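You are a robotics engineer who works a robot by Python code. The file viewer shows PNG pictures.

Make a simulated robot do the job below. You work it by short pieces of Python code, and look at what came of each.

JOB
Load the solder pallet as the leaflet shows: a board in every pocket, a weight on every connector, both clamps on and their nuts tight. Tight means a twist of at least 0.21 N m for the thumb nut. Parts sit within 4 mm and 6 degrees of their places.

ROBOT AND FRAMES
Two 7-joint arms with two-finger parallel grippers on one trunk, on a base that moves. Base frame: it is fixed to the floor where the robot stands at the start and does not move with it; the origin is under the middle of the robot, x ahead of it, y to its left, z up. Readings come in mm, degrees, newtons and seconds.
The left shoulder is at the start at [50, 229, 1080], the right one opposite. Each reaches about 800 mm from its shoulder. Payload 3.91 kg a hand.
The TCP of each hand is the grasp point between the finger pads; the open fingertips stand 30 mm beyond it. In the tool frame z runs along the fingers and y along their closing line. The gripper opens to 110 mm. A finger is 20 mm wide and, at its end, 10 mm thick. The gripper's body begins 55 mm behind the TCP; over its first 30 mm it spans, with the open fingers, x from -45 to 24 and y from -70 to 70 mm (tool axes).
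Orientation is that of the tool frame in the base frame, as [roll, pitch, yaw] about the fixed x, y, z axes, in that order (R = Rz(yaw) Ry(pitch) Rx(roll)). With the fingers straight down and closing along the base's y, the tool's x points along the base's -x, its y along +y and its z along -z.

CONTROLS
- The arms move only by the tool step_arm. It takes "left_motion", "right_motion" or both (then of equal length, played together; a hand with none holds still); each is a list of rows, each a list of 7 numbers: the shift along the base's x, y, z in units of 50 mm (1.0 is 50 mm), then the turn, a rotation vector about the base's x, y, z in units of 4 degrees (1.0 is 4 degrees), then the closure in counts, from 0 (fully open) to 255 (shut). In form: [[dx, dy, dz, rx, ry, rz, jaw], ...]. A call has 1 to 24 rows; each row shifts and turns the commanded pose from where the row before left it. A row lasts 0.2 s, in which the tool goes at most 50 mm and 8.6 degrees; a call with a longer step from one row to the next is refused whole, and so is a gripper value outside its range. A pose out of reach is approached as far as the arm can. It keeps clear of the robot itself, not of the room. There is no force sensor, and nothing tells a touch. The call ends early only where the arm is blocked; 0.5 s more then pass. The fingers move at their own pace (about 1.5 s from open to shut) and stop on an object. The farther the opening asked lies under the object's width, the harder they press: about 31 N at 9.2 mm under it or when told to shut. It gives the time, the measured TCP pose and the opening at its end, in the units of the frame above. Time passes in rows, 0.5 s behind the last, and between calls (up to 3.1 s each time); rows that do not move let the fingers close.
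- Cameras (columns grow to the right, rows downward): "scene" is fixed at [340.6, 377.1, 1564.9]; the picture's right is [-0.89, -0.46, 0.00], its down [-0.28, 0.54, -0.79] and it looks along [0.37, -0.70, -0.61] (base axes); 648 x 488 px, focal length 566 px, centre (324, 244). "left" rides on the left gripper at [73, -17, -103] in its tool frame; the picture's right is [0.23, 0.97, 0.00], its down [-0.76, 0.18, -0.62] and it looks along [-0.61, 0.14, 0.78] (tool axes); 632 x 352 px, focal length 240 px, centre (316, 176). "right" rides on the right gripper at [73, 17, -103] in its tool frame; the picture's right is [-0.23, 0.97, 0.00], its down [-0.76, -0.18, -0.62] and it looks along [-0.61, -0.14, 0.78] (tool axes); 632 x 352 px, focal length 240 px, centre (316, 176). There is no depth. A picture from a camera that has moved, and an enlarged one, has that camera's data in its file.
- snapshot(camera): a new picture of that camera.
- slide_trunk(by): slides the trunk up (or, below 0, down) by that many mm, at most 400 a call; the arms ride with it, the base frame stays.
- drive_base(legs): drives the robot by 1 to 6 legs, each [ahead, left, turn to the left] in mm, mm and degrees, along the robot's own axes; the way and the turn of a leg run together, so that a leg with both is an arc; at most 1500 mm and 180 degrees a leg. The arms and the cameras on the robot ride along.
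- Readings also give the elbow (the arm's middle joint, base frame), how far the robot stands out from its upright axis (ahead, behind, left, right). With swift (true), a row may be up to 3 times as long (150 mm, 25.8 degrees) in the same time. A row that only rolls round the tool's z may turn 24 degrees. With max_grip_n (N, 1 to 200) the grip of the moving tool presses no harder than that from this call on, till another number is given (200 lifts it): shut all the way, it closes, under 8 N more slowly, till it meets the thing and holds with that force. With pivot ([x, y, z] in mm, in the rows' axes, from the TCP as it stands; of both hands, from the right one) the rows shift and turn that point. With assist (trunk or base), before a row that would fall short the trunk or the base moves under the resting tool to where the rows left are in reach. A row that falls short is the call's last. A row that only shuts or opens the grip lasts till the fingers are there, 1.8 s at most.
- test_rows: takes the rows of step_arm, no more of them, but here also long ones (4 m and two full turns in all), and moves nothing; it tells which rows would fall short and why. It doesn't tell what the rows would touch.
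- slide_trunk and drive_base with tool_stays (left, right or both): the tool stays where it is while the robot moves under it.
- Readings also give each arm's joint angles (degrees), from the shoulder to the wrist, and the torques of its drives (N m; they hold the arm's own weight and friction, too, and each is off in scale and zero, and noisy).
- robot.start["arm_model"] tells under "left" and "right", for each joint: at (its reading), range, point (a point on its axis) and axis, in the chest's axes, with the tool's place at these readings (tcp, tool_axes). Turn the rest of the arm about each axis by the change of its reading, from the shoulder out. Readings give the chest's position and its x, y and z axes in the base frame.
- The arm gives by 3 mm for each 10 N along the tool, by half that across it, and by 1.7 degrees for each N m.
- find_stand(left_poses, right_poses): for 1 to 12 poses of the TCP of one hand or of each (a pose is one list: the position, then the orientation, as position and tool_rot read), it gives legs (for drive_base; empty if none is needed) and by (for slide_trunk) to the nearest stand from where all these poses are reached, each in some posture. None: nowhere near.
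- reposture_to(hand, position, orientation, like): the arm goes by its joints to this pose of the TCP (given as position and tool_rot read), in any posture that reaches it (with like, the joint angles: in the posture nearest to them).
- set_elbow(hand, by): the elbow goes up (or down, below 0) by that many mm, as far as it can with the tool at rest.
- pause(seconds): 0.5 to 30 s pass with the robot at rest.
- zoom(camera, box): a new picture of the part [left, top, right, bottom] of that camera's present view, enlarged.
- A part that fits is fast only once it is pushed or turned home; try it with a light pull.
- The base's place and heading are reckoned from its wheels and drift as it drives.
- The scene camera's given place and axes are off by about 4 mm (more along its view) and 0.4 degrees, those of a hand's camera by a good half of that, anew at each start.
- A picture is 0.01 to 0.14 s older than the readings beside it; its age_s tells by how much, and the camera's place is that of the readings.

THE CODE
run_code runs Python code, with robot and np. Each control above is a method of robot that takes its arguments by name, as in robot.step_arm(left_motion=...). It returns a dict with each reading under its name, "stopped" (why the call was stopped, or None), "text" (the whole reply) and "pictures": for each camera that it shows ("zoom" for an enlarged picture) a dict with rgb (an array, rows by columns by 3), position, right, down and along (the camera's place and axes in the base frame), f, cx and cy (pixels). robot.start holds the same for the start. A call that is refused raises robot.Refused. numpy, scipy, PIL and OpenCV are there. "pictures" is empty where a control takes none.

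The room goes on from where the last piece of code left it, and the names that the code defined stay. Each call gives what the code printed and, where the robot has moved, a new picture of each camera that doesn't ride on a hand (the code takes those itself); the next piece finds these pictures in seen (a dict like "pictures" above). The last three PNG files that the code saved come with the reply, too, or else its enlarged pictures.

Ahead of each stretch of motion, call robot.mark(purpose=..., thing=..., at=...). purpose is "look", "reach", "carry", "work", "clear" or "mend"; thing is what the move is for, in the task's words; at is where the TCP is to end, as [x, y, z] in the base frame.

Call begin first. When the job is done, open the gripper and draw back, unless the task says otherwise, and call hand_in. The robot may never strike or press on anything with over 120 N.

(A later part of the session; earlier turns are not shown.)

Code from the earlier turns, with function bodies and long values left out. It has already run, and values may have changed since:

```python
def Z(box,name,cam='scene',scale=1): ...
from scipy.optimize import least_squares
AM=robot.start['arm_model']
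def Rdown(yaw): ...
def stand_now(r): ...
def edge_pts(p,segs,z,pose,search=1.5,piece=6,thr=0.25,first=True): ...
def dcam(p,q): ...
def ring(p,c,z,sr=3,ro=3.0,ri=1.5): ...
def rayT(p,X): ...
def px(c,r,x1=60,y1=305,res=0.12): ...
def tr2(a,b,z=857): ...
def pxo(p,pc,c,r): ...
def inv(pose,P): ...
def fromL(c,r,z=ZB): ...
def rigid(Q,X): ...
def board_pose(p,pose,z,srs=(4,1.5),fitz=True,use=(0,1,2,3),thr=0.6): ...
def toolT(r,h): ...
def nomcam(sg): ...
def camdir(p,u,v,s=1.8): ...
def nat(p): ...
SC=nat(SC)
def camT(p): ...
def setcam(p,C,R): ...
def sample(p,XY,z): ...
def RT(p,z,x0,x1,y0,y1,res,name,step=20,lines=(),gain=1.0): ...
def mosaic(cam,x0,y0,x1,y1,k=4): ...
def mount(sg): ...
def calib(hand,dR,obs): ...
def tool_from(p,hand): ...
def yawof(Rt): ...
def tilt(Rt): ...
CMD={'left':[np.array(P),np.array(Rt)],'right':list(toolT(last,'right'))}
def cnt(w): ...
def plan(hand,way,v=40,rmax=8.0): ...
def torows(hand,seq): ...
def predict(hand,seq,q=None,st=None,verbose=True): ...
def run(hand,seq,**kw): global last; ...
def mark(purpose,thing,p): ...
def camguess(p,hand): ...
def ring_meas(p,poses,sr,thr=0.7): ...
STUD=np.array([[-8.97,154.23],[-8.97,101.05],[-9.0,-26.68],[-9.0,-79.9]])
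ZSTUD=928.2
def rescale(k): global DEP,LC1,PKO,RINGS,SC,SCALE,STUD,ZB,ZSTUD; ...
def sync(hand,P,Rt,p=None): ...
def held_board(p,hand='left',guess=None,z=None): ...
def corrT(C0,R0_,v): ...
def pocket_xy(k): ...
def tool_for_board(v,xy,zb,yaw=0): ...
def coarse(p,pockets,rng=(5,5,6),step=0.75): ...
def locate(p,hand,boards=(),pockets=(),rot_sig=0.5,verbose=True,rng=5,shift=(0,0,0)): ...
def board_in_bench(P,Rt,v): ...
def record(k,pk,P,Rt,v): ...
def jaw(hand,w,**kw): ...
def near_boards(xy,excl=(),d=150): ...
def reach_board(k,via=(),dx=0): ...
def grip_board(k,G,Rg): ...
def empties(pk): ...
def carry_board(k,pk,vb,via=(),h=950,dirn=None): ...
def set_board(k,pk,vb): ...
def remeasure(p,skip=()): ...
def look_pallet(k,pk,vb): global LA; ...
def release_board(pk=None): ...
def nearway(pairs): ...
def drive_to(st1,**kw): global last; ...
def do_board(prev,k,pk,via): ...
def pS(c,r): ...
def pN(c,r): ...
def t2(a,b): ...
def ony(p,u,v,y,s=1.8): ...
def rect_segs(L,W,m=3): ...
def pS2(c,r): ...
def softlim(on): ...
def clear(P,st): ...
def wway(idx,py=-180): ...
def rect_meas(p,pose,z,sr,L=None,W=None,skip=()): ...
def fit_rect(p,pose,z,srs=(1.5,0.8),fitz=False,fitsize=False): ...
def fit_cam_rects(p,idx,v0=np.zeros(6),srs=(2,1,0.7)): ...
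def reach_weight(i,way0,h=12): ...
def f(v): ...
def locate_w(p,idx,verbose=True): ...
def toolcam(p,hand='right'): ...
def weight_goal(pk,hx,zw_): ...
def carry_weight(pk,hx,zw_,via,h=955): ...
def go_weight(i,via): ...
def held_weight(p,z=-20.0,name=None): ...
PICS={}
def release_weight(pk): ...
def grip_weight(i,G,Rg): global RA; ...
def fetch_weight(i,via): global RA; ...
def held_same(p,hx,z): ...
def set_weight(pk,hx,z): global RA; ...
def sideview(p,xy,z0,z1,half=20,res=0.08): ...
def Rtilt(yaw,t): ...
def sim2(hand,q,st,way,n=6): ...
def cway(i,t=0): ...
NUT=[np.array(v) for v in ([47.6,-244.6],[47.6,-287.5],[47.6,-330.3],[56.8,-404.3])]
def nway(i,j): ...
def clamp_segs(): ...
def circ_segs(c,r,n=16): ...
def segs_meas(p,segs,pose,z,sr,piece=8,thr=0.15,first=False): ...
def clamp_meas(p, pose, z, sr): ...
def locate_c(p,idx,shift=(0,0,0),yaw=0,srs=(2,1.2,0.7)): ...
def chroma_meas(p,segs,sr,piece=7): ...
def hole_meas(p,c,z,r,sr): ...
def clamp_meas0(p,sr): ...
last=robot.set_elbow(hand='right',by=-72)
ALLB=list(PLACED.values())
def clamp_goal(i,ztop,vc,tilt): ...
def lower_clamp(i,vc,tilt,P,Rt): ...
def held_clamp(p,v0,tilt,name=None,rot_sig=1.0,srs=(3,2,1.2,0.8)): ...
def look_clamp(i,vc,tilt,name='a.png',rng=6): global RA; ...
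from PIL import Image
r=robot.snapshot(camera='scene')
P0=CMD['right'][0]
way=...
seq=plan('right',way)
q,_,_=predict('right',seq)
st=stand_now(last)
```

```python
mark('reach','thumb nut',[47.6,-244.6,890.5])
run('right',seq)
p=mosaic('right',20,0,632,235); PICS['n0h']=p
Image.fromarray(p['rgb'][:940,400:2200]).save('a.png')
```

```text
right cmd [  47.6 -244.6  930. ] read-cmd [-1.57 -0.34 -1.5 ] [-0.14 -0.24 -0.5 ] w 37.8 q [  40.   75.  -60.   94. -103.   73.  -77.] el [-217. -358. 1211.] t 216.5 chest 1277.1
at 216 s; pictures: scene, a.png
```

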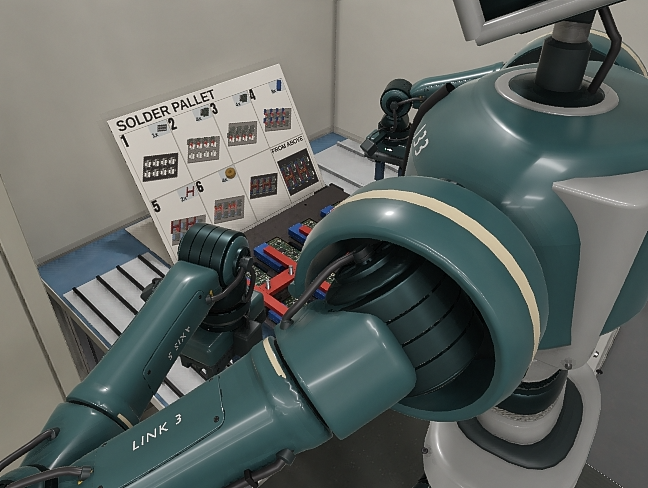

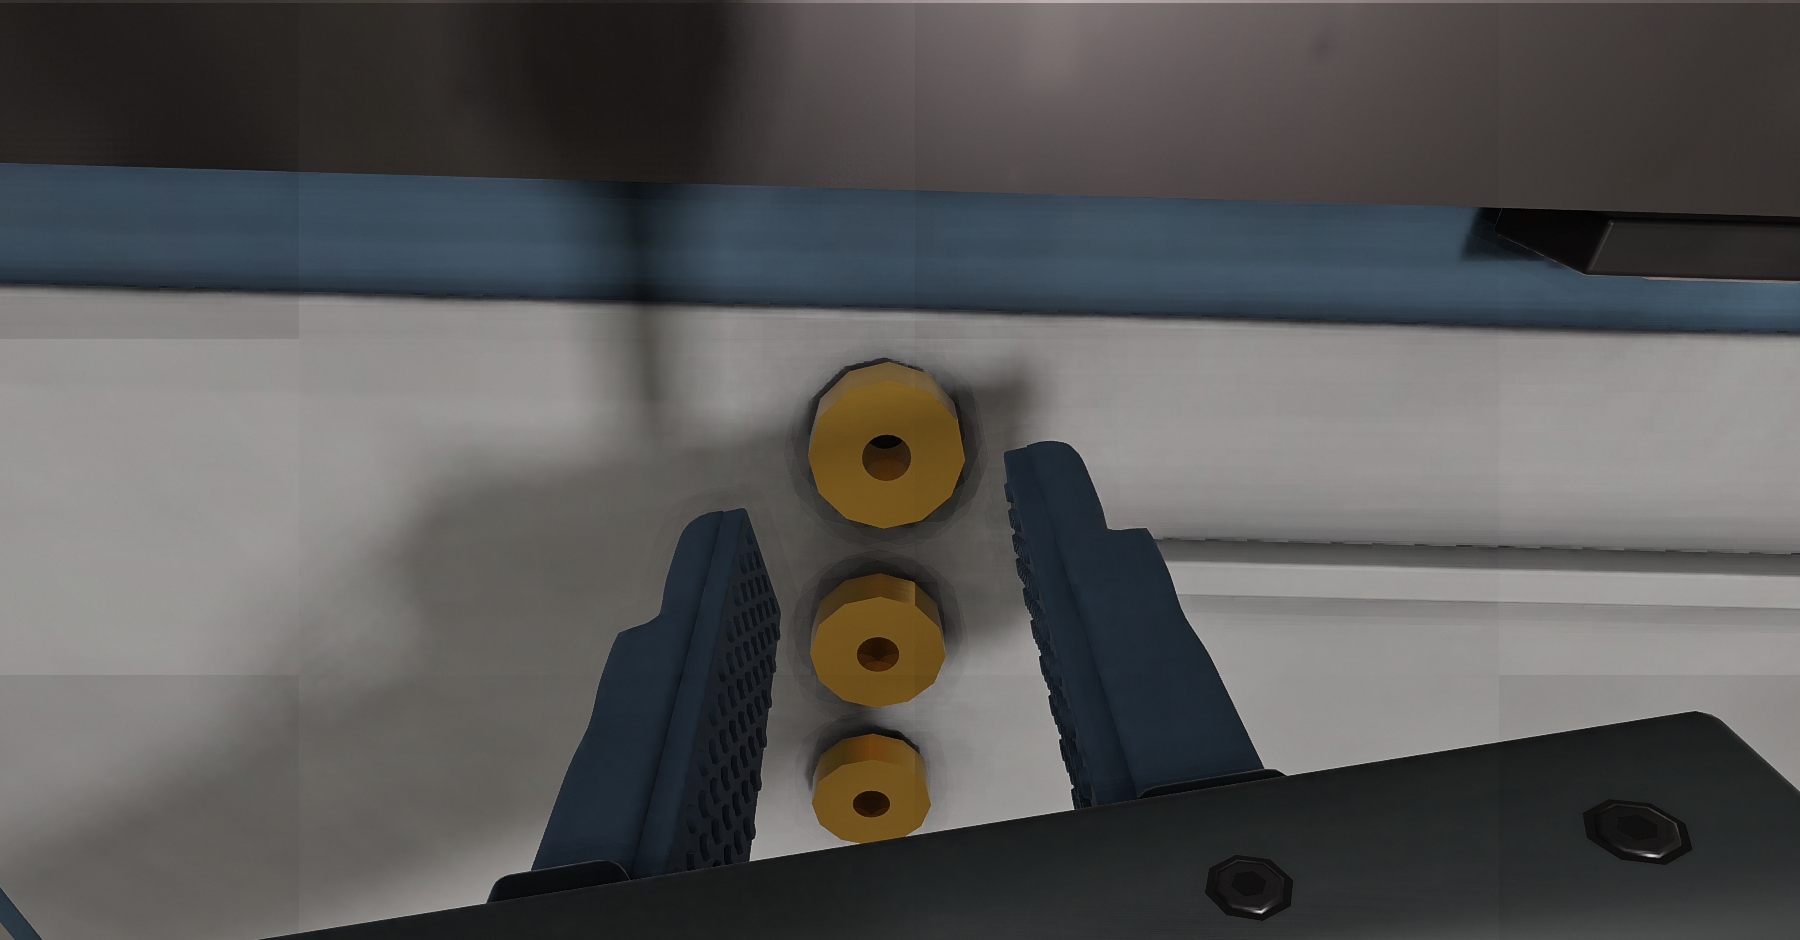

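```python
ZN=871.0
def poly_segs(Rc,a0=0.,sel=None):
    S=[]
    for k in range(12):
        a=np.radians(a0+30*k); b=np.radians(a0+30*k+30); m=(a+b)/2
        A=Rc*np.array([np.cos(a),np.sin(a)]); B=Rc*np.array([np.cos(b),np.sin(b)]); n=np.array([np.cos(m),np.sin(m)])
        if sel is None or sel(n): S.append((A+(B-A)*0.2,A+(B-A)*0.8,n))
    return S
def nut_fit(p,c,z,a0=0.,Rc=13.9,rh=4.3,srs=(2.5,1.2,0.7),verbose=True,outline=True):
    """centre of the hole and of the outline (far half), at height z"""
    c=np.array(c,float); C,R=camT(p); ch=c.copy(); r=rh
    for sr in srs:
        E=hole_meas(p,ch,z,r,min(sr,2.5))
        if len(E)<6: print('few hole edges',len(E)); continue
        X=np.array([(C[:2]+(R@e[4])[:2]*(z-C[2])/(R@e[4])[2]) for e in E])
        s=least_squares(lambda v:np.r_[np.linalg.norm(X-v[:2],axis=1)-v[2],0.3*(v[2]-rh)],np.r_[ch,r],loss='soft_l1',f_scale=0.1); ch=s.x[:2]; r=s.x[2]
    medh=np.median(abs(s.fun[:-1])); nh=len(E)
    out=dict(c=ch,r=r)
    if outline:
        d=ch-C[:2]; d/=np.linalg.norm(d); v=np.r_[ch,a0,Rc]
        for sr in (1.0,0.6):
            S=poly_segs(v[3],v[2],lambda n:n@d>0.05); Xs=[];Ms=[]
            for a,b,n in S:
                for e in edge_pts(p,[(v[:2]+a,v[:2]+b,n)],z,(0,0,0),sr,first=False,thr=0.15,piece=1.5):
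                    Xs.append(e[3]); Ms.append(np.degrees(np.arctan2(n[1],n[0]))-v[2])
            Xs=np.array(Xs); Ms=np.array(Ms)
            f=lambda u:np.r_[((Xs-u[:2])*np.c_[np.cos(np.radians(Ms+u[2])),np.sin(np.radians(Ms+u[2]))]).sum(1)-u[3]*np.cos(np.pi/12),0.1*(u[:2]-ch)]
            s2=least_squares(f,v,loss='soft_l1',f_scale=0.1); v=s2.x
        out.update(co=v[:2],a=v[2],R=v[3])
        if verbose: print('hole',ch,'r %.2f n %d med %.2f'%(r,nh,medh),'| outline',v[:2],'a %.1f R %.2f n %d med %.2f'%(v[2],v[3],len(Xs),np.median(abs(s2.fun[:-2]))))
    elif verbose: print('hole',ch,'r %.2f n %d med %.2f'%(r,nh,medh))
    return out
p=camguess(PICS['n0h'],'right')
RT(p,ZN,10,90,-360,-210,0.12,'a.png',step=10)
for i in range(3): nut_fit(p,NUT[i],ZN)
```

```text
hole [  47.88 -244.57] r 4.33 n 20 med 0.01 | outline [  47.88 -244.51] a 0.4 R 14.05 n 18 med 0.00
hole [  48.13 -287.47] r 4.31 n 20 med 0.01 | outline [  48.05 -287.39] a 0.3 R 13.99 n 18 med 0.01
hole [  48.37 -330.27] r 4.27 n 20 med 0.02 | outline [  48.36 -330.25] a 0.3 R 13.90 n 15 med 0.02
at 216 s; pictures: a.png
```

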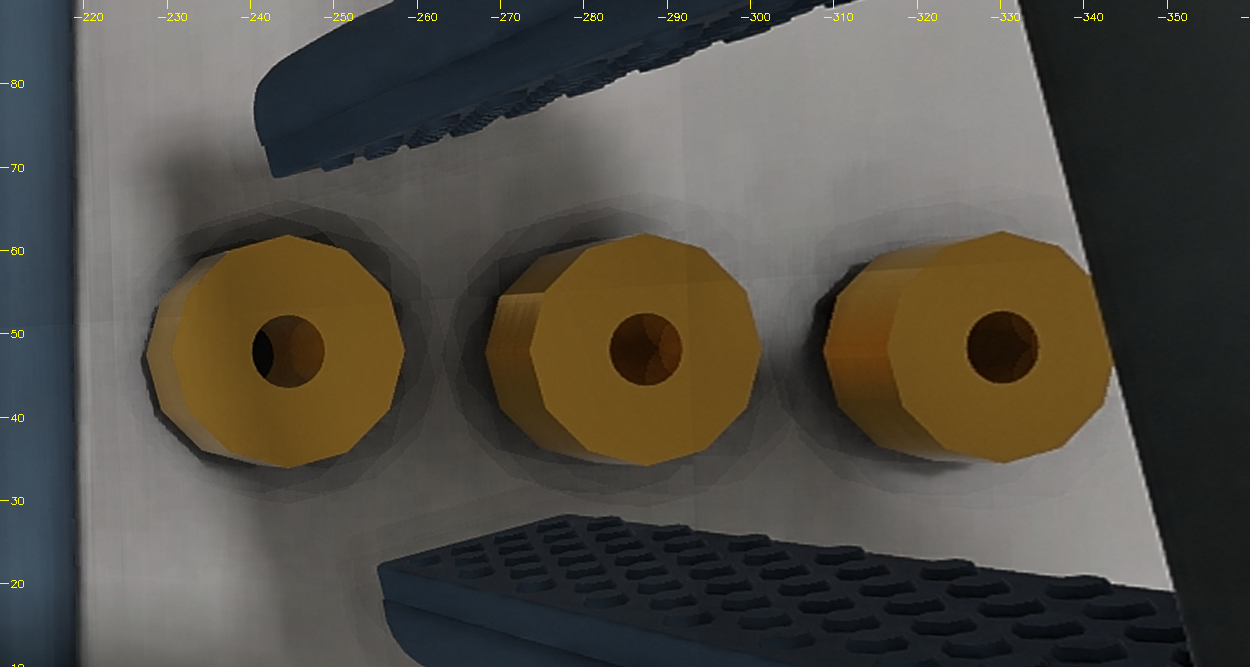

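```python
seq=plan('right',[dict(p=[47.85,-244.55,890.5],R=Rdown(-74.8),v=20)]); seq.append((seq[-1][0],seq[-1][1],255.))
run('right',seq,max_grip_n=16)
print(last['right_joint torques'])
p=mosaic('right',200,40,460,235); PICS['n0g']=p
Image.fromarray(p['rgb'][200:940,800:1800]).save('a.png')
pt=toolcam(p)
zt=ZN-CMD['right'][0][2]; print(zt)
o=nut_fit(pt,(0,0),zt,a0=15,outline=False)
RT(pt,zt,-25,25,-25,25,0.06,'b.png',step=5)
```

```text
right cmd [  47.85 -244.55  890.5 ] read-cmd [-1.41  1.08 -1.9 ] [-0.33 -0.3  -0.2 ] w 26.3 q [  38.   72.  -61.   89. -106.   68.  -78.] el [-209. -351. 1194.] t 218.1 chest 1277.1
[8.65, 7.28, 5.87, 1.61, 0.02, 0.1, 0.13]
-19.5
hole [-0.81  0.26] r 4.33 n 20 med 0.01
at 218 s; pictures: scene, a.png, b.png
```

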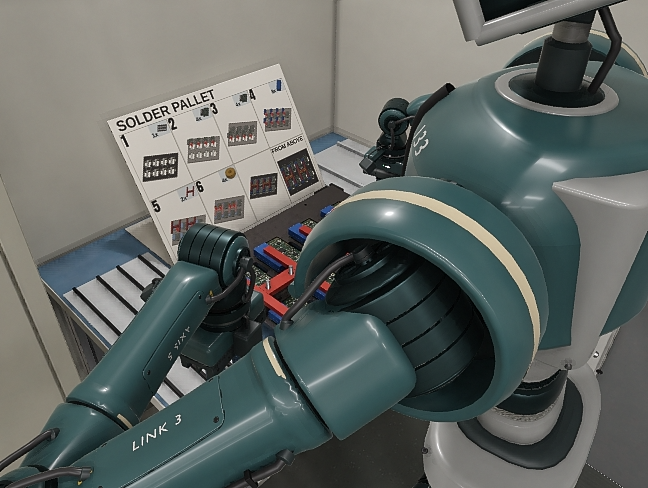

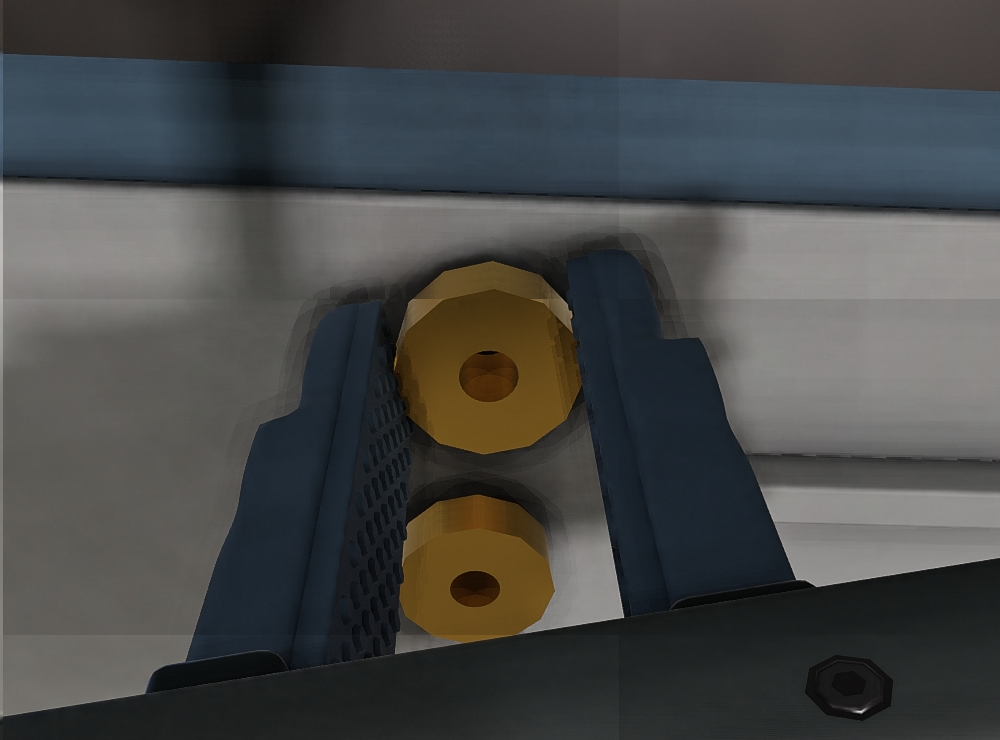

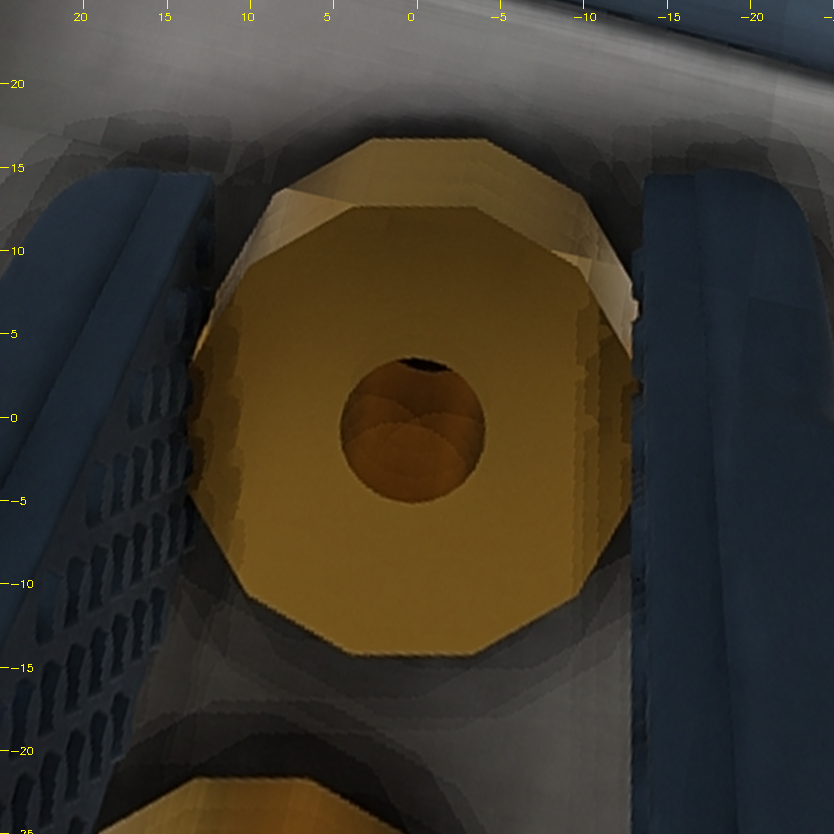

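```python
NH=np.array([-0.95,0.26,-33.7])   # centre of the nut's underside, in the upright tool frame (x to the camera, z up)
def off(R,nh=None):
    nh=NH if nh is None else nh
    return R@Rdown(180).T@nh
YAW0=60.
P0=CMD['right'][0]
tgt=np.r_[STUD[0],ZSTUD+34.5]-off(Rdown(YAW0))
way=[dict(p=[P0[0],P0[1],925],R=Rdown(-70),v=30),dict(p=[35,-190,985],R=Rdown(-45),v=45,r=8.4),dict(p=tgt,R=Rdown(YAW0),v=45,r=8.4)]
seq=plan('right',way); print(len(seq),tgt,set(s[2] for s in seq))
softlim(True); predict('right',seq); softlim(False)
t=robot.test_rows(right_motion=torows('right',seq))['text']; print(t)
if 'every row is in reach' in t:
    mark('carry','thumb nut',np.r_[STUD[0],ZSTUD+33.7])
    run('right',seq)
    p=mosaic('right',20,0,632,235); PICS['s0h']=p
    Image.fromarray(p['rgb'][:940,400:2200]).save('a.png')
    p,P,Rt=locate(p,'right',boards=ALLB,rng=6)
```

```text
17 [ -9.7  154.85 996.78] {255.0}
pred clear(cab,wall,tab) [284.  38. 117.] err 0.0 q [  64.   25.  -75.  103. -113.   98. -156.] elbow [ -61. -140. 1153.]
every row is in reach
right cmd [ -9.7  154.85 996.78] read-cmd [-1.73  1.93 -2.78] [ 0.36  0.02 -0.2 ] w 26.3 q [  64.   24.  -76.  102. -113.   97. -156.] el [ -59. -138. 1154.] t 222.1 chest 1277.1
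seen tool [-10.45 155.69 994.74] -cmd [-0.75  0.84 -2.04] drot [ 0.4  -0.25  0.07] rings 7 edges 0 med 0.028
at 222 s; pictures: scene, a.png
```

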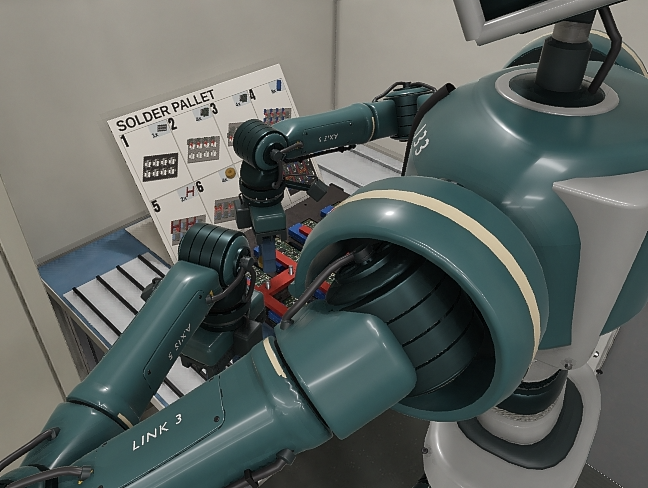

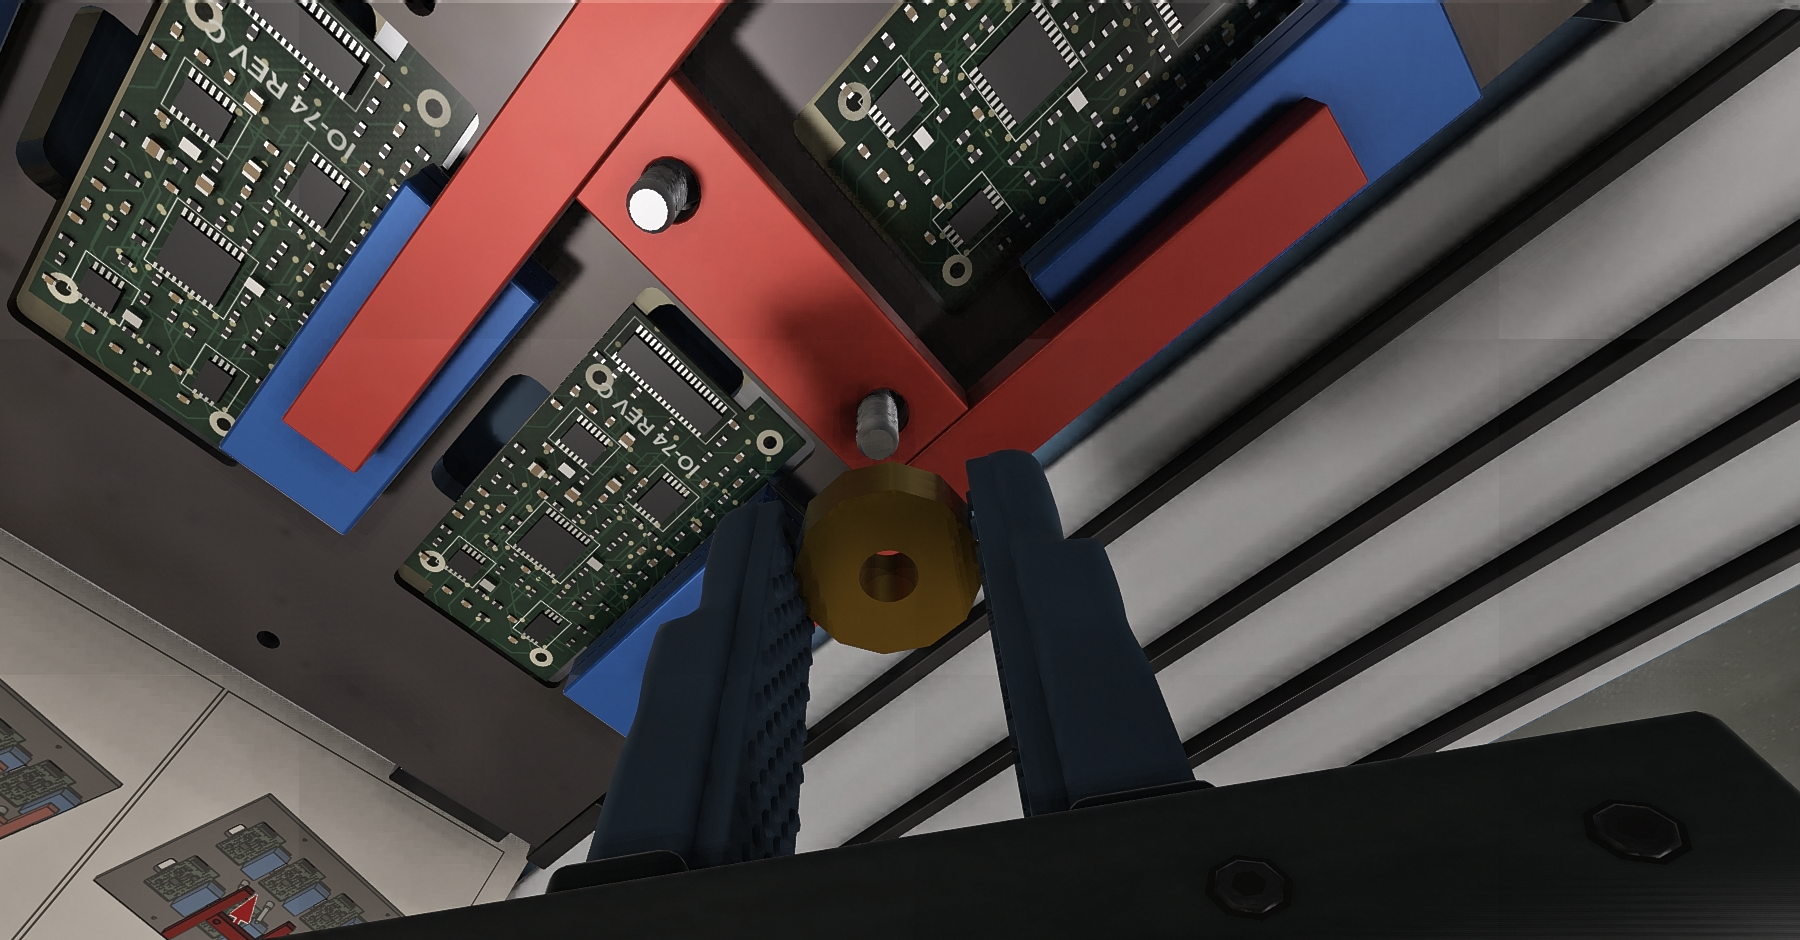

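```python
def stud_fit(p,c,z,r0=2.98,srs=(1.0,0.6)):
    c=np.array(c,float); C,R=camT(p); r=r0
    for sr in srs:
        E=segs_meas(p,circ_segs(np.zeros(2),r,20),(c[0],c[1],0),z,sr,first=False,thr=0.1)
        if len(E)<6: print('few'); return c
        X=np.array([(C[:2]+(R@e[4])[:2]*(z-C[2])/(R@e[4])[2]) for e in E])
        s=least_squares(lambda v:np.r_[np.linalg.norm(X-v[:2],axis=1)-v[2],1.0*(v[2]-r0)],np.r_[c,r],loss='soft_l1',f_scale=0.1); c=s.x[:2]; r=s.x[2]
    print('stud',c,'r %.2f n %d med %.2f'%(r,len(E),np.median(abs(s.fun[:-1])))); return c
def circ_lines(c,r,n=24):
    a=np.linspace(0,2*np.pi,n+1); Q=np.array(c)+r*np.c_[np.cos(a),np.sin(a)]; return [(Q[i],Q[i+1]) for i in range(0,n,2)]
stud_fit(p,STUD[0],ZSTUD); stud_fit(p,STUD[1],ZSTUD)
RT(p,ZSTUD,-25,7,90,170,0.07,'a.png',step=5,lines=circ_lines(STUD[0],2.98)+circ_lines(STUD[1],2.98),gain=1.3)
pt=toolcam(p); o=nut_fit(pt,NH[:2],-19.7,a0=15,outline=False)
print('nut underside',P+off(Rt),'stud',STUD[0])
```

```text
stud [ -8.99 155.81] r 3.03 n 20 med 0.08
stud [ -8.93 101.92] r 3.00 n 20 med 0.01
hole [-0.94  0.29] r 4.33 n 20 med 0.01
nut underside [ -9.6  156.62 961.05] stud [ -9.   155.54]
at 222 s; pictures: a.png
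```

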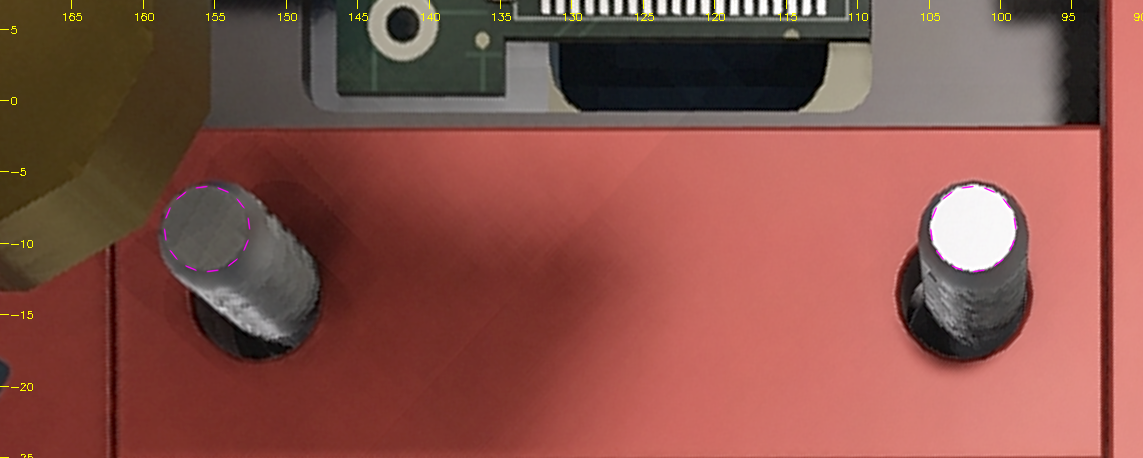

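```python
sync('right',P,Rt)
R=Rdown(YAW0)
seq=plan('right',[dict(p=np.r_[STUD[0],ZSTUD+2.5]-off(R),R=R,v=15)])
run('right',seq)
def look_nut(i,name='a.png',rng=4,save=True):
    p=mosaic('right',20,0,632,235)
    p,P,Rt=locate(p,'right',boards=ALLB,rng=rng)
    pt=toolcam(p); o=nut_fit(pt,NH[:2],NH[2]+14,a0=15,outline=False)
    u=P+off(Rt); print('nut underside',u,'- stud tip',u-np.r_[STUD[i],ZSTUD],'tq',last['right_joint torques'])
    if save: Image.fromarray(p['rgb'][200:940,800:1800]).save(name)
    return p,P,Rt
p,P,Rt=look_nut(0)
```

```text
right cmd [ -9.7  154.85 964.78] read-cmd [-0.11  0.32 -1.18] [-0.12  0.19 -0.2 ] w 26.3 q [  62.   24.  -78.  100. -115.   94. -157.] el [ -66. -140. 1143.] t 222.9 chest 1277.1
seen tool [ -9.61 154.74 965.33] -cmd [ 0.09 -0.11  0.55] drot [-0.04  0.11  0.02] rings 6 edges 0 med 0.027
hole [-0.94  0.28] r 4.34 n 20 med 0.01
nut underside [ -8.97 155.41 931.63] - stud tip [ 0.03 -0.14  3.05] tq [13.04, -0.25, 5.81, 3.02, 0.02, -0.06, 0.16]
at 223 s; pictures: scene, a.png
```

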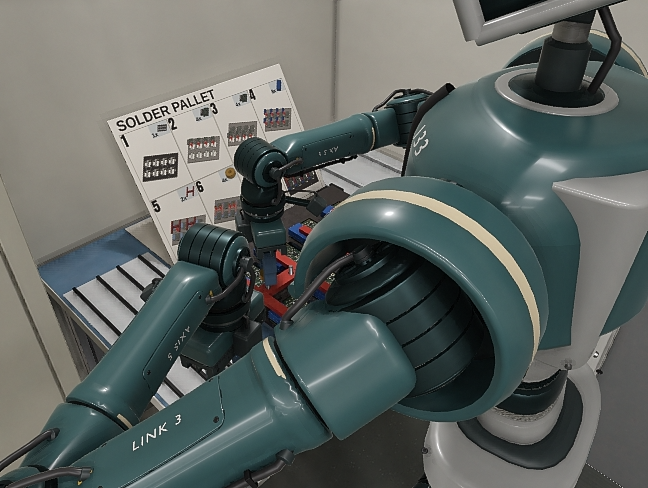

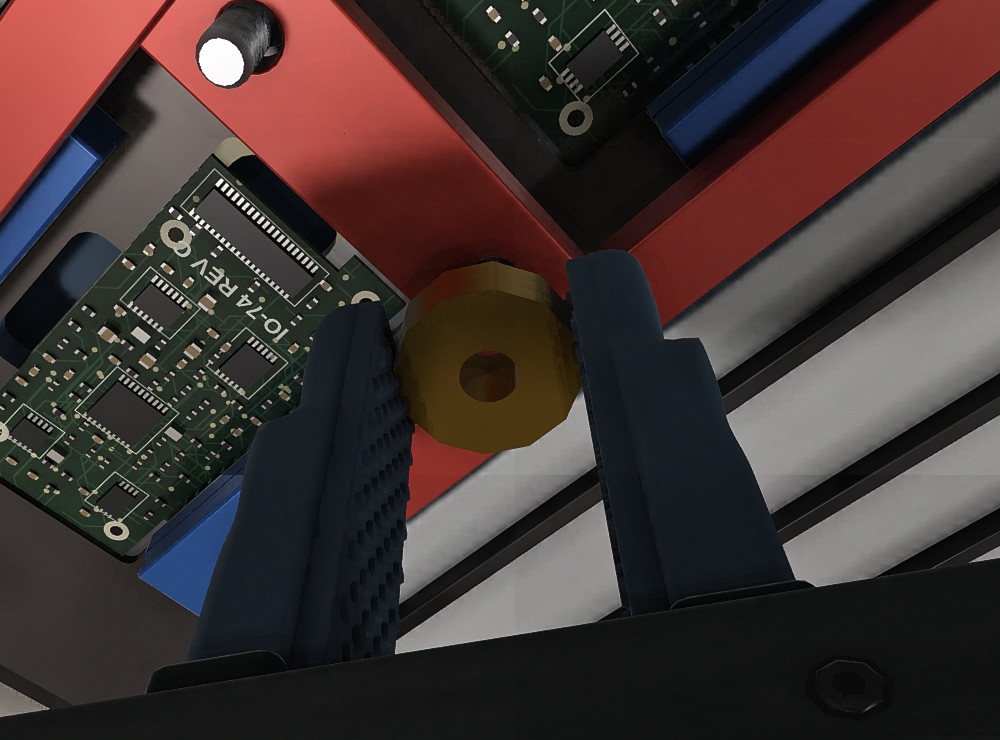

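```python
sync('right',P,Rt)
seq=plan('right',[dict(p=np.r_[STUD[0],ZSTUD-2.5]-off(R),R=R,v=3)])
run('right',seq)
p,P,Rt=look_nut(0)
```

```text
right cmd [ -9.7  154.85 959.78] read-cmd [-1.27  1.44 -0.58] [-0.12  0.19 -0.2 ] w 26.3 q [  61.   24.  -78.   99. -116.   93. -157.] el [ -64. -140. 1140.] t 223.6 chest 1277.1
seen tool [ -9.66 154.83 960.46] -cmd [ 0.04 -0.02  0.68] drot [0.03 0.1  0.02] rings 6 edges 0 med 0.028
hole [-0.93  0.29] r 4.34 n 20 med 0.01
nut underside [ -9.02 155.53 926.76] - stud tip [-0.02 -0.01 -1.82] tq [12.84, -0.64, 5.66, 2.38, -0.03, 0.09, 0.09]
at 224 s; pictures: scene, a.png
```

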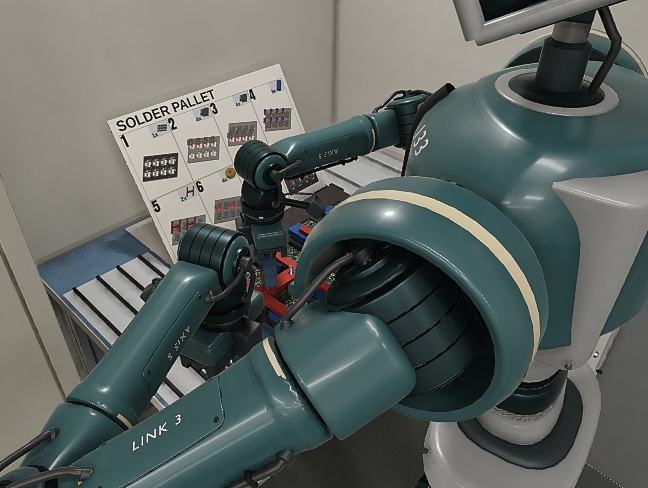

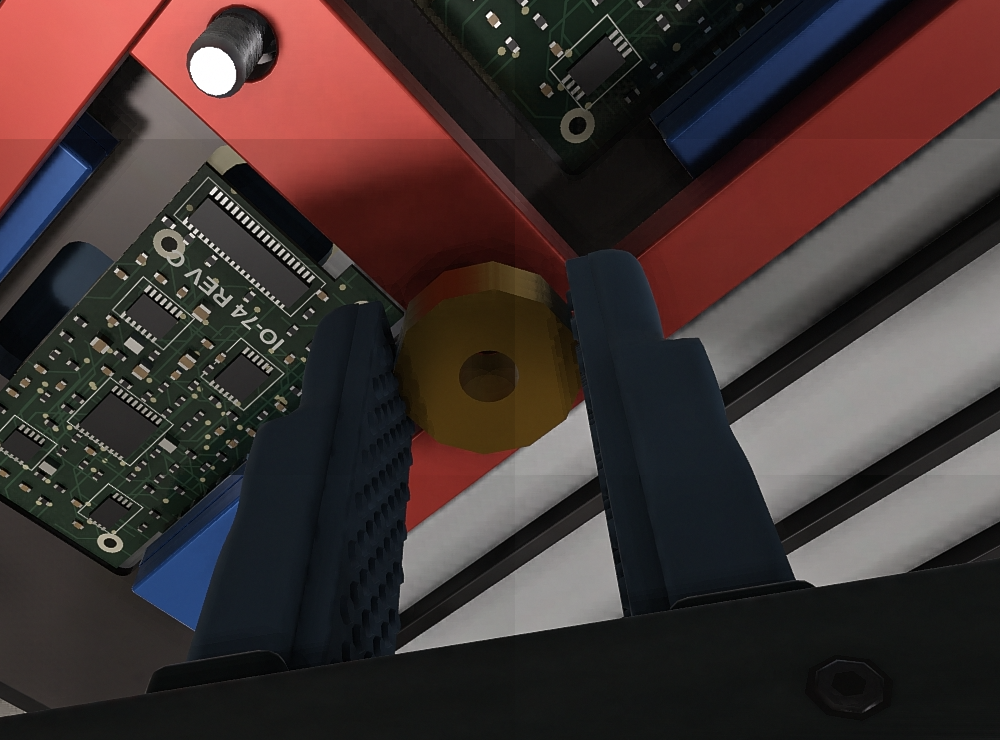

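```python
seq=plan('right',[dict(p=np.r_[STUD[0],ZSTUD-5.0]-off(R),R=R,v=3)])
run('right',seq)
p,P,Rt=look_nut(0)
```

```text
right cmd [ -9.7  154.85 957.28] read-cmd [ 0.03  0.57 -0.28] [-0.12  0.19 -0.2 ] w 26.3 q [  61.   24.  -79.   99. -116.   93. -157.] el [ -63. -137. 1140.] t 224.3 chest 1277.1
seen tool [ -8.95 155.41 958.01] -cmd [0.75 0.56 0.72] drot [-0.01  0.13  0.01] rings 6 edges 0 med 0.029
hole [-0.93  0.28] r 4.34 n 20 med 0.01
nut underside [ -8.32 156.09 924.31] - stud tip [ 0.68  0.55 -4.28] tq [13.07, -1.18, 5.76, 2.81, -0.05, -0.03, 0.09]
at 224 s; pictures: scene, a.png
```

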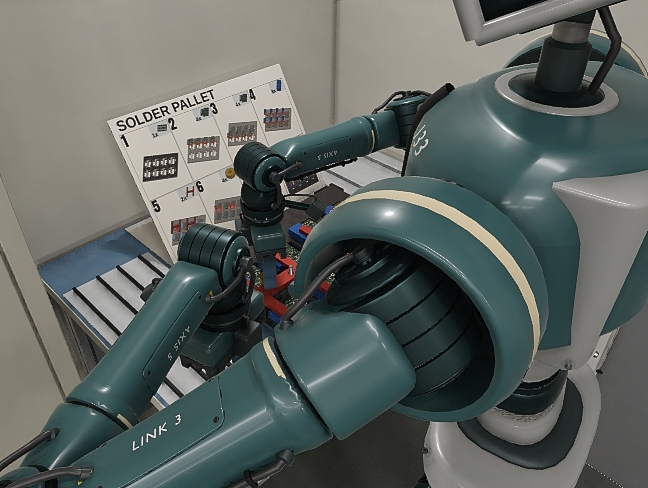

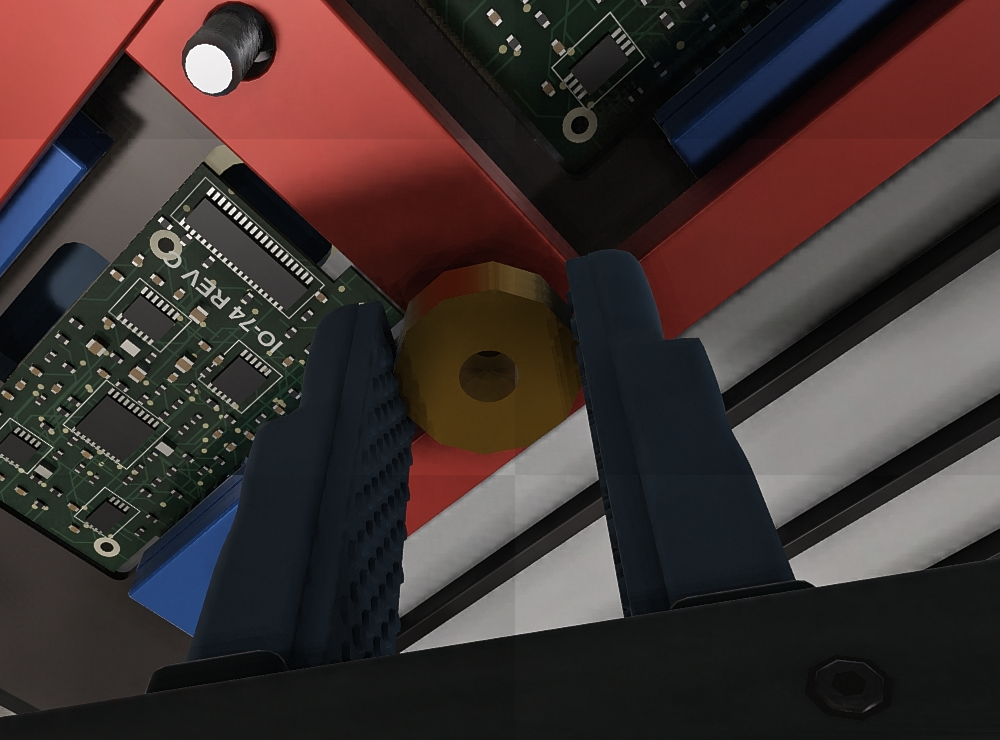

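```python
dxy=np.array([-0.6,-0.45,0])
seq=plan('right',[dict(p=np.r_[STUD[0],ZSTUD-8.5]-off(R)+dxy,R=R,v=3)])
run('right',seq)
p,P,Rt=look_nut(0)
```

```text
right cmd [-10.3  154.4  953.78] read-cmd [-0.6   1.28  1.32] [-0.04  0.14 -0.2 ] w 26.1 q [  61.   24.  -79.   99. -116.   93. -157.] el [ -66. -140. 1140.] t 224.9 chest 1277.1
seen tool [ -9.94 154.81 955.22] -cmd [0.36 0.41 1.44] drot [0.12 0.06 0.  ] rings 6 edges 0 med 0.028
hole [-0.96  0.28] r 4.34 n 20 med 0.01
nut underside [ -9.27 155.57 921.52] - stud tip [-0.27  0.03 -7.06] tq [12.78, -0.56, 5.0, 2.9, 0.16, 0.34, 0.04]
at 225 s; pictures: scene, a.png
```

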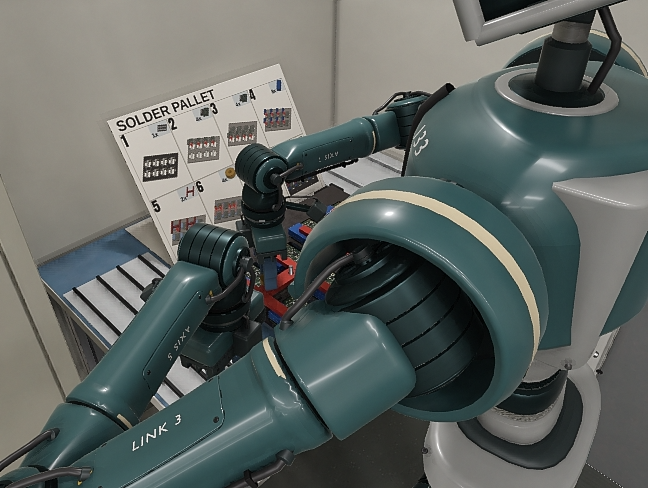

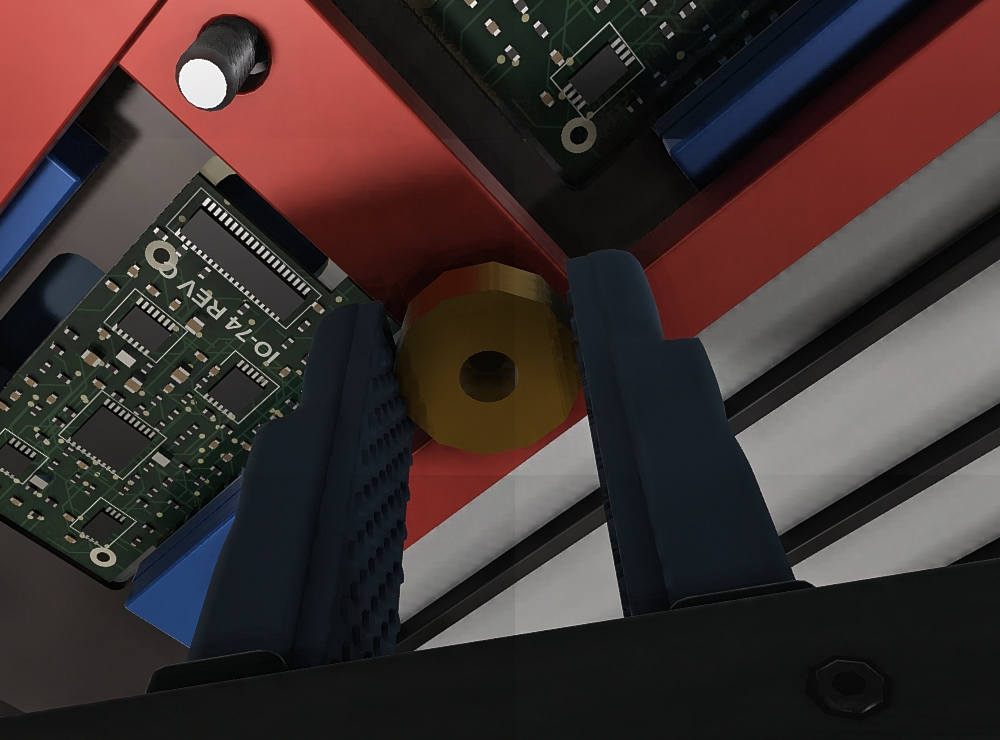

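```python
dxy=np.array([-0.45,-0.45,0])
seq=plan('right',[dict(p=np.r_[STUD[0],ZSTUD-10.5]-off(R)+dxy,R=R,v=3)])
run('right',seq)
p,P,Rt=look_nut(0)
```

```text
right cmd [-10.15 154.4  951.78] read-cmd [-0.82  0.12 -0.08] [-0.12  0.19 -0.2 ] w 25.4 q [  61.   24.  -79.   99. -116.   92. -157.] el [ -68. -139. 1138.] t 225.8 chest 1277.1
seen tool [ -9.8  154.62 952.42] -cmd [0.35 0.23 0.63] drot [-0.05  0.11  0.  ] rings 6 edges 0 med 0.027
hole [-1.53  0.2 ] r 4.34 n 20 med 0.02
nut underside [ -9.17 155.29 918.71] - stud tip [-0.17 -0.25 -9.87] tq [13.16, -1.03, 5.87, 2.79, 0.08, 0.08, 0.15]
at 226 s; pictures: scene, a.png
```

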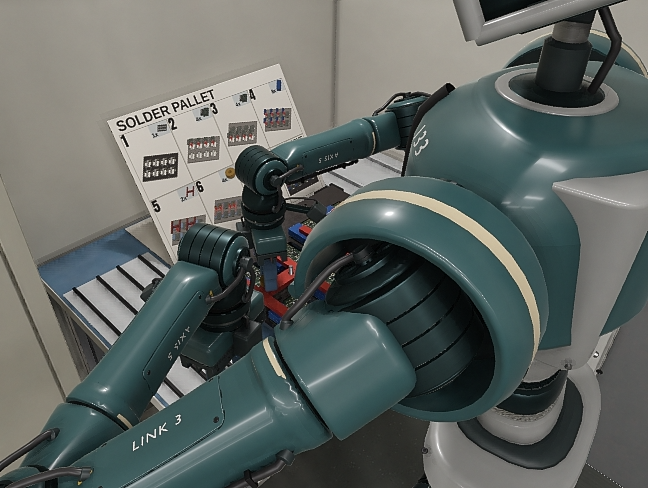

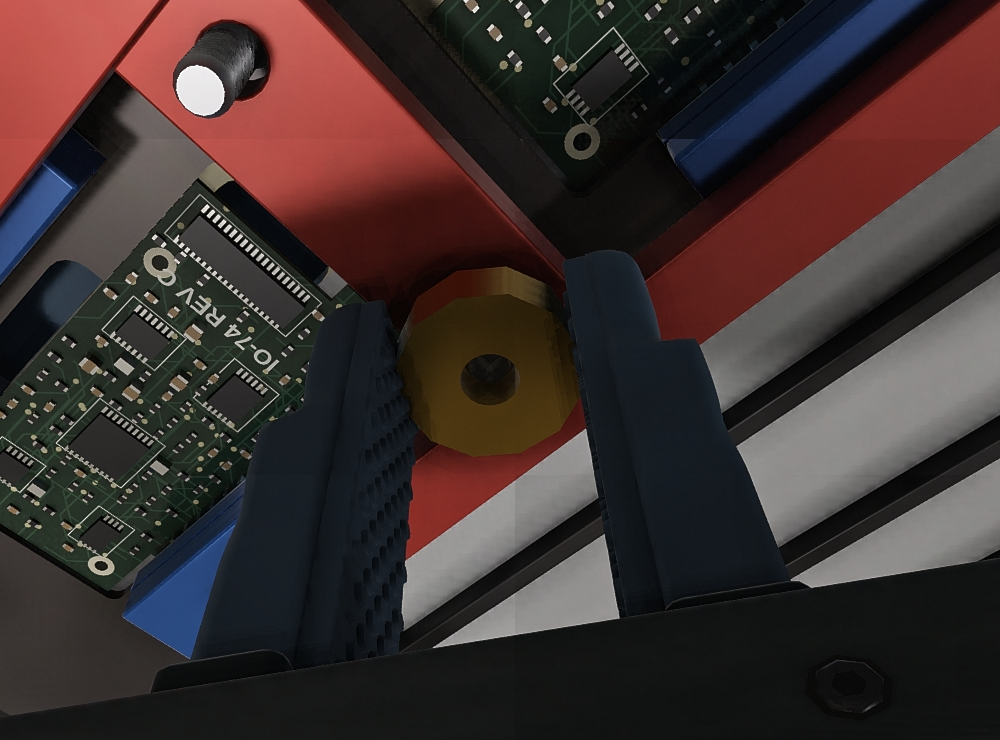

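```python
PICS['s0c']=p
pt=toolcam(p)
RT(pt,-19.7,-22,22,-22,22,0.05,'a.png',step=5,gain=1.8)
o=nut_fit(pt,(-1.5,0.2),-19.7,a0=10,Rc=13.95)
o=nut_fit(toolcam(PICS['s0h']),(-1,0.2),-19.7,a0=15,Rc=13.95)
Z([290,100,360,170],'b.png',cam='right')
```

```text
hole [-1.53  0.2 ] r 4.34 n 20 med 0.02 | outline [-1.54  0.25] a 6.9 R 13.99 n 15 med 0.01
hole [-0.94  0.29] r 4.33 n 20 med 0.01 | outline [-1.    0.21] a 14.9 R 13.89 n 18 med 0.06
at 226 s; pictures: a.png, b.png
```

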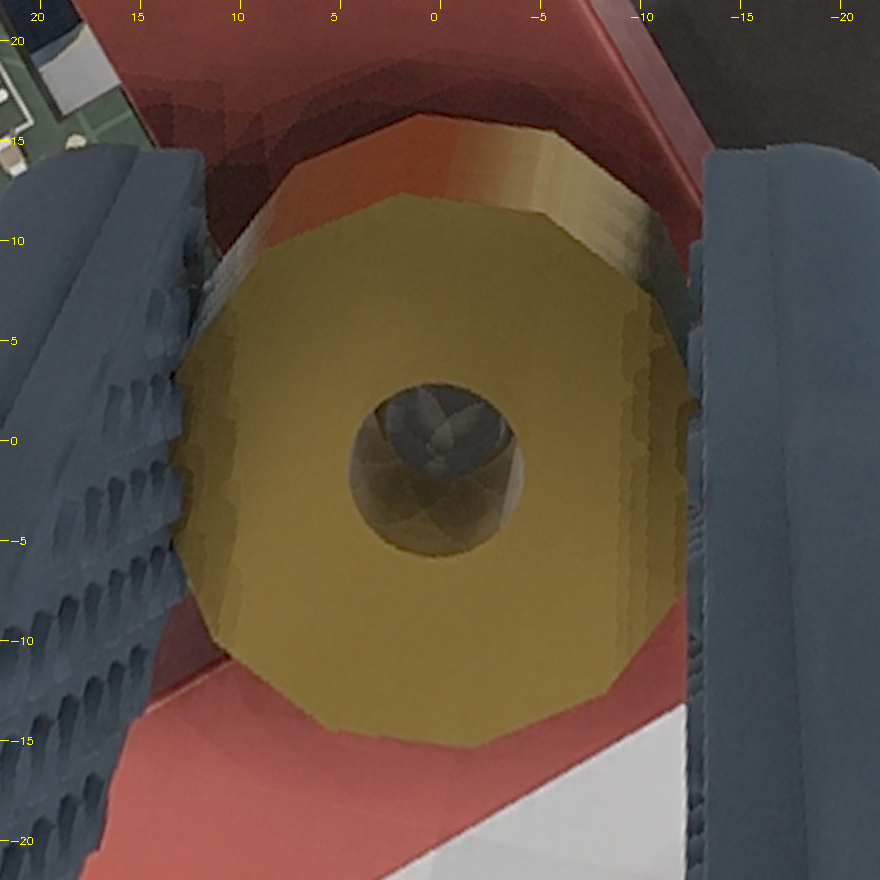

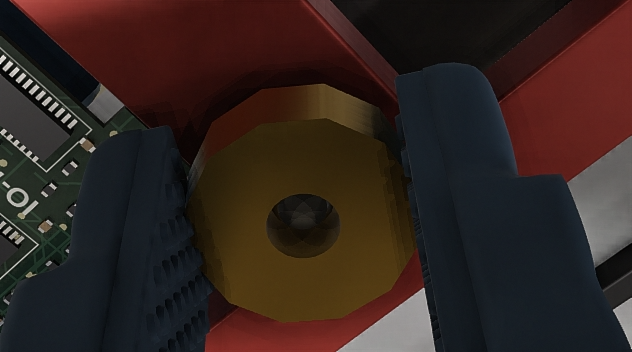

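```python
def yaw_of(R): 
    x=R[:,0]; return (np.degrees(np.arctan2(x[1],x[0]))-180+180)%360-180
def spin(c,y0,y1,z0,z1,nh,j,step=23.5):
    """rows turning about the vertical through c; z is the TCP's"""
    n=int(np.ceil(abs(y1-y0)/step)); out=[]
    for k in range(1,n+1):
        R=Rdown(y0+(y1-y0)*k/n); o=off(R,np.r_[nh[:2],0])
        out.append((np.r_[c-o[:2],z0+(z1-z0)*k/n],R,j))
    return out
print(yaw_of(CMD['right'][1]), last['right joints allow a turn about the tool\'s z of'])
nh=np.array([-1.2,0.24]); cax=CMD['right'][0][:2]+off(R,np.r_[nh,0])[:2]; print(cax)
z0=CMD['right'][0][2]
seq=spin(cax,60,-245,z0,z0-1.8,nh,255.)
t=robot.test_rows(right_motion=torows('right',seq))['text']; print(len(seq),t)
if 'every row is in reach' in t:
    mark('work','thumb nut',seq[-1][0])
    try: run('right',seq)
    except robot.Refused as e: print('refused',e)
    else:
        p,P,Rt=look_nut(0); o=nut_fit(toolcam(p),(-1.5,0.2),-19.7,a0=7,Rc=13.95)
```

```text
60.0 [350.0, -20.0]
[ -9.34 155.32]
13 every row is in reach
right cmd [ -9.05 154.13 949.98] read-cmd [ 1.02  2.08 -0.58] [-0.19 -0.31 -0.5 ] w 25.4 q [  47.   19.  -62.   99. -129.  104.  141.] el [ -99. -128. 1083.] t 228.9 chest 1277.1
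seen tool [ -8.64 154.56 951.44] -cmd [0.41 0.43 1.46] drot [-0.21 -0.34 -0.34] rings 5 edges 0 med 0.014
hole [-1.43  0.28] r 4.34 n 20 med 0.02
nut underside [ -8.6  155.41 917.74] - stud tip [  0.4   -0.13 -10.85] tq [11.34, -1.31, 4.14, 3.9, 0.66, 0.93, 0.09]
hole [-1.43  0.28] r 4.34 n 20 med 0.02 | outline [-1.52  0.27] a 7.3 R 13.98 n 15 med 0.01
at 229 s; pictures: scene, a.png
```

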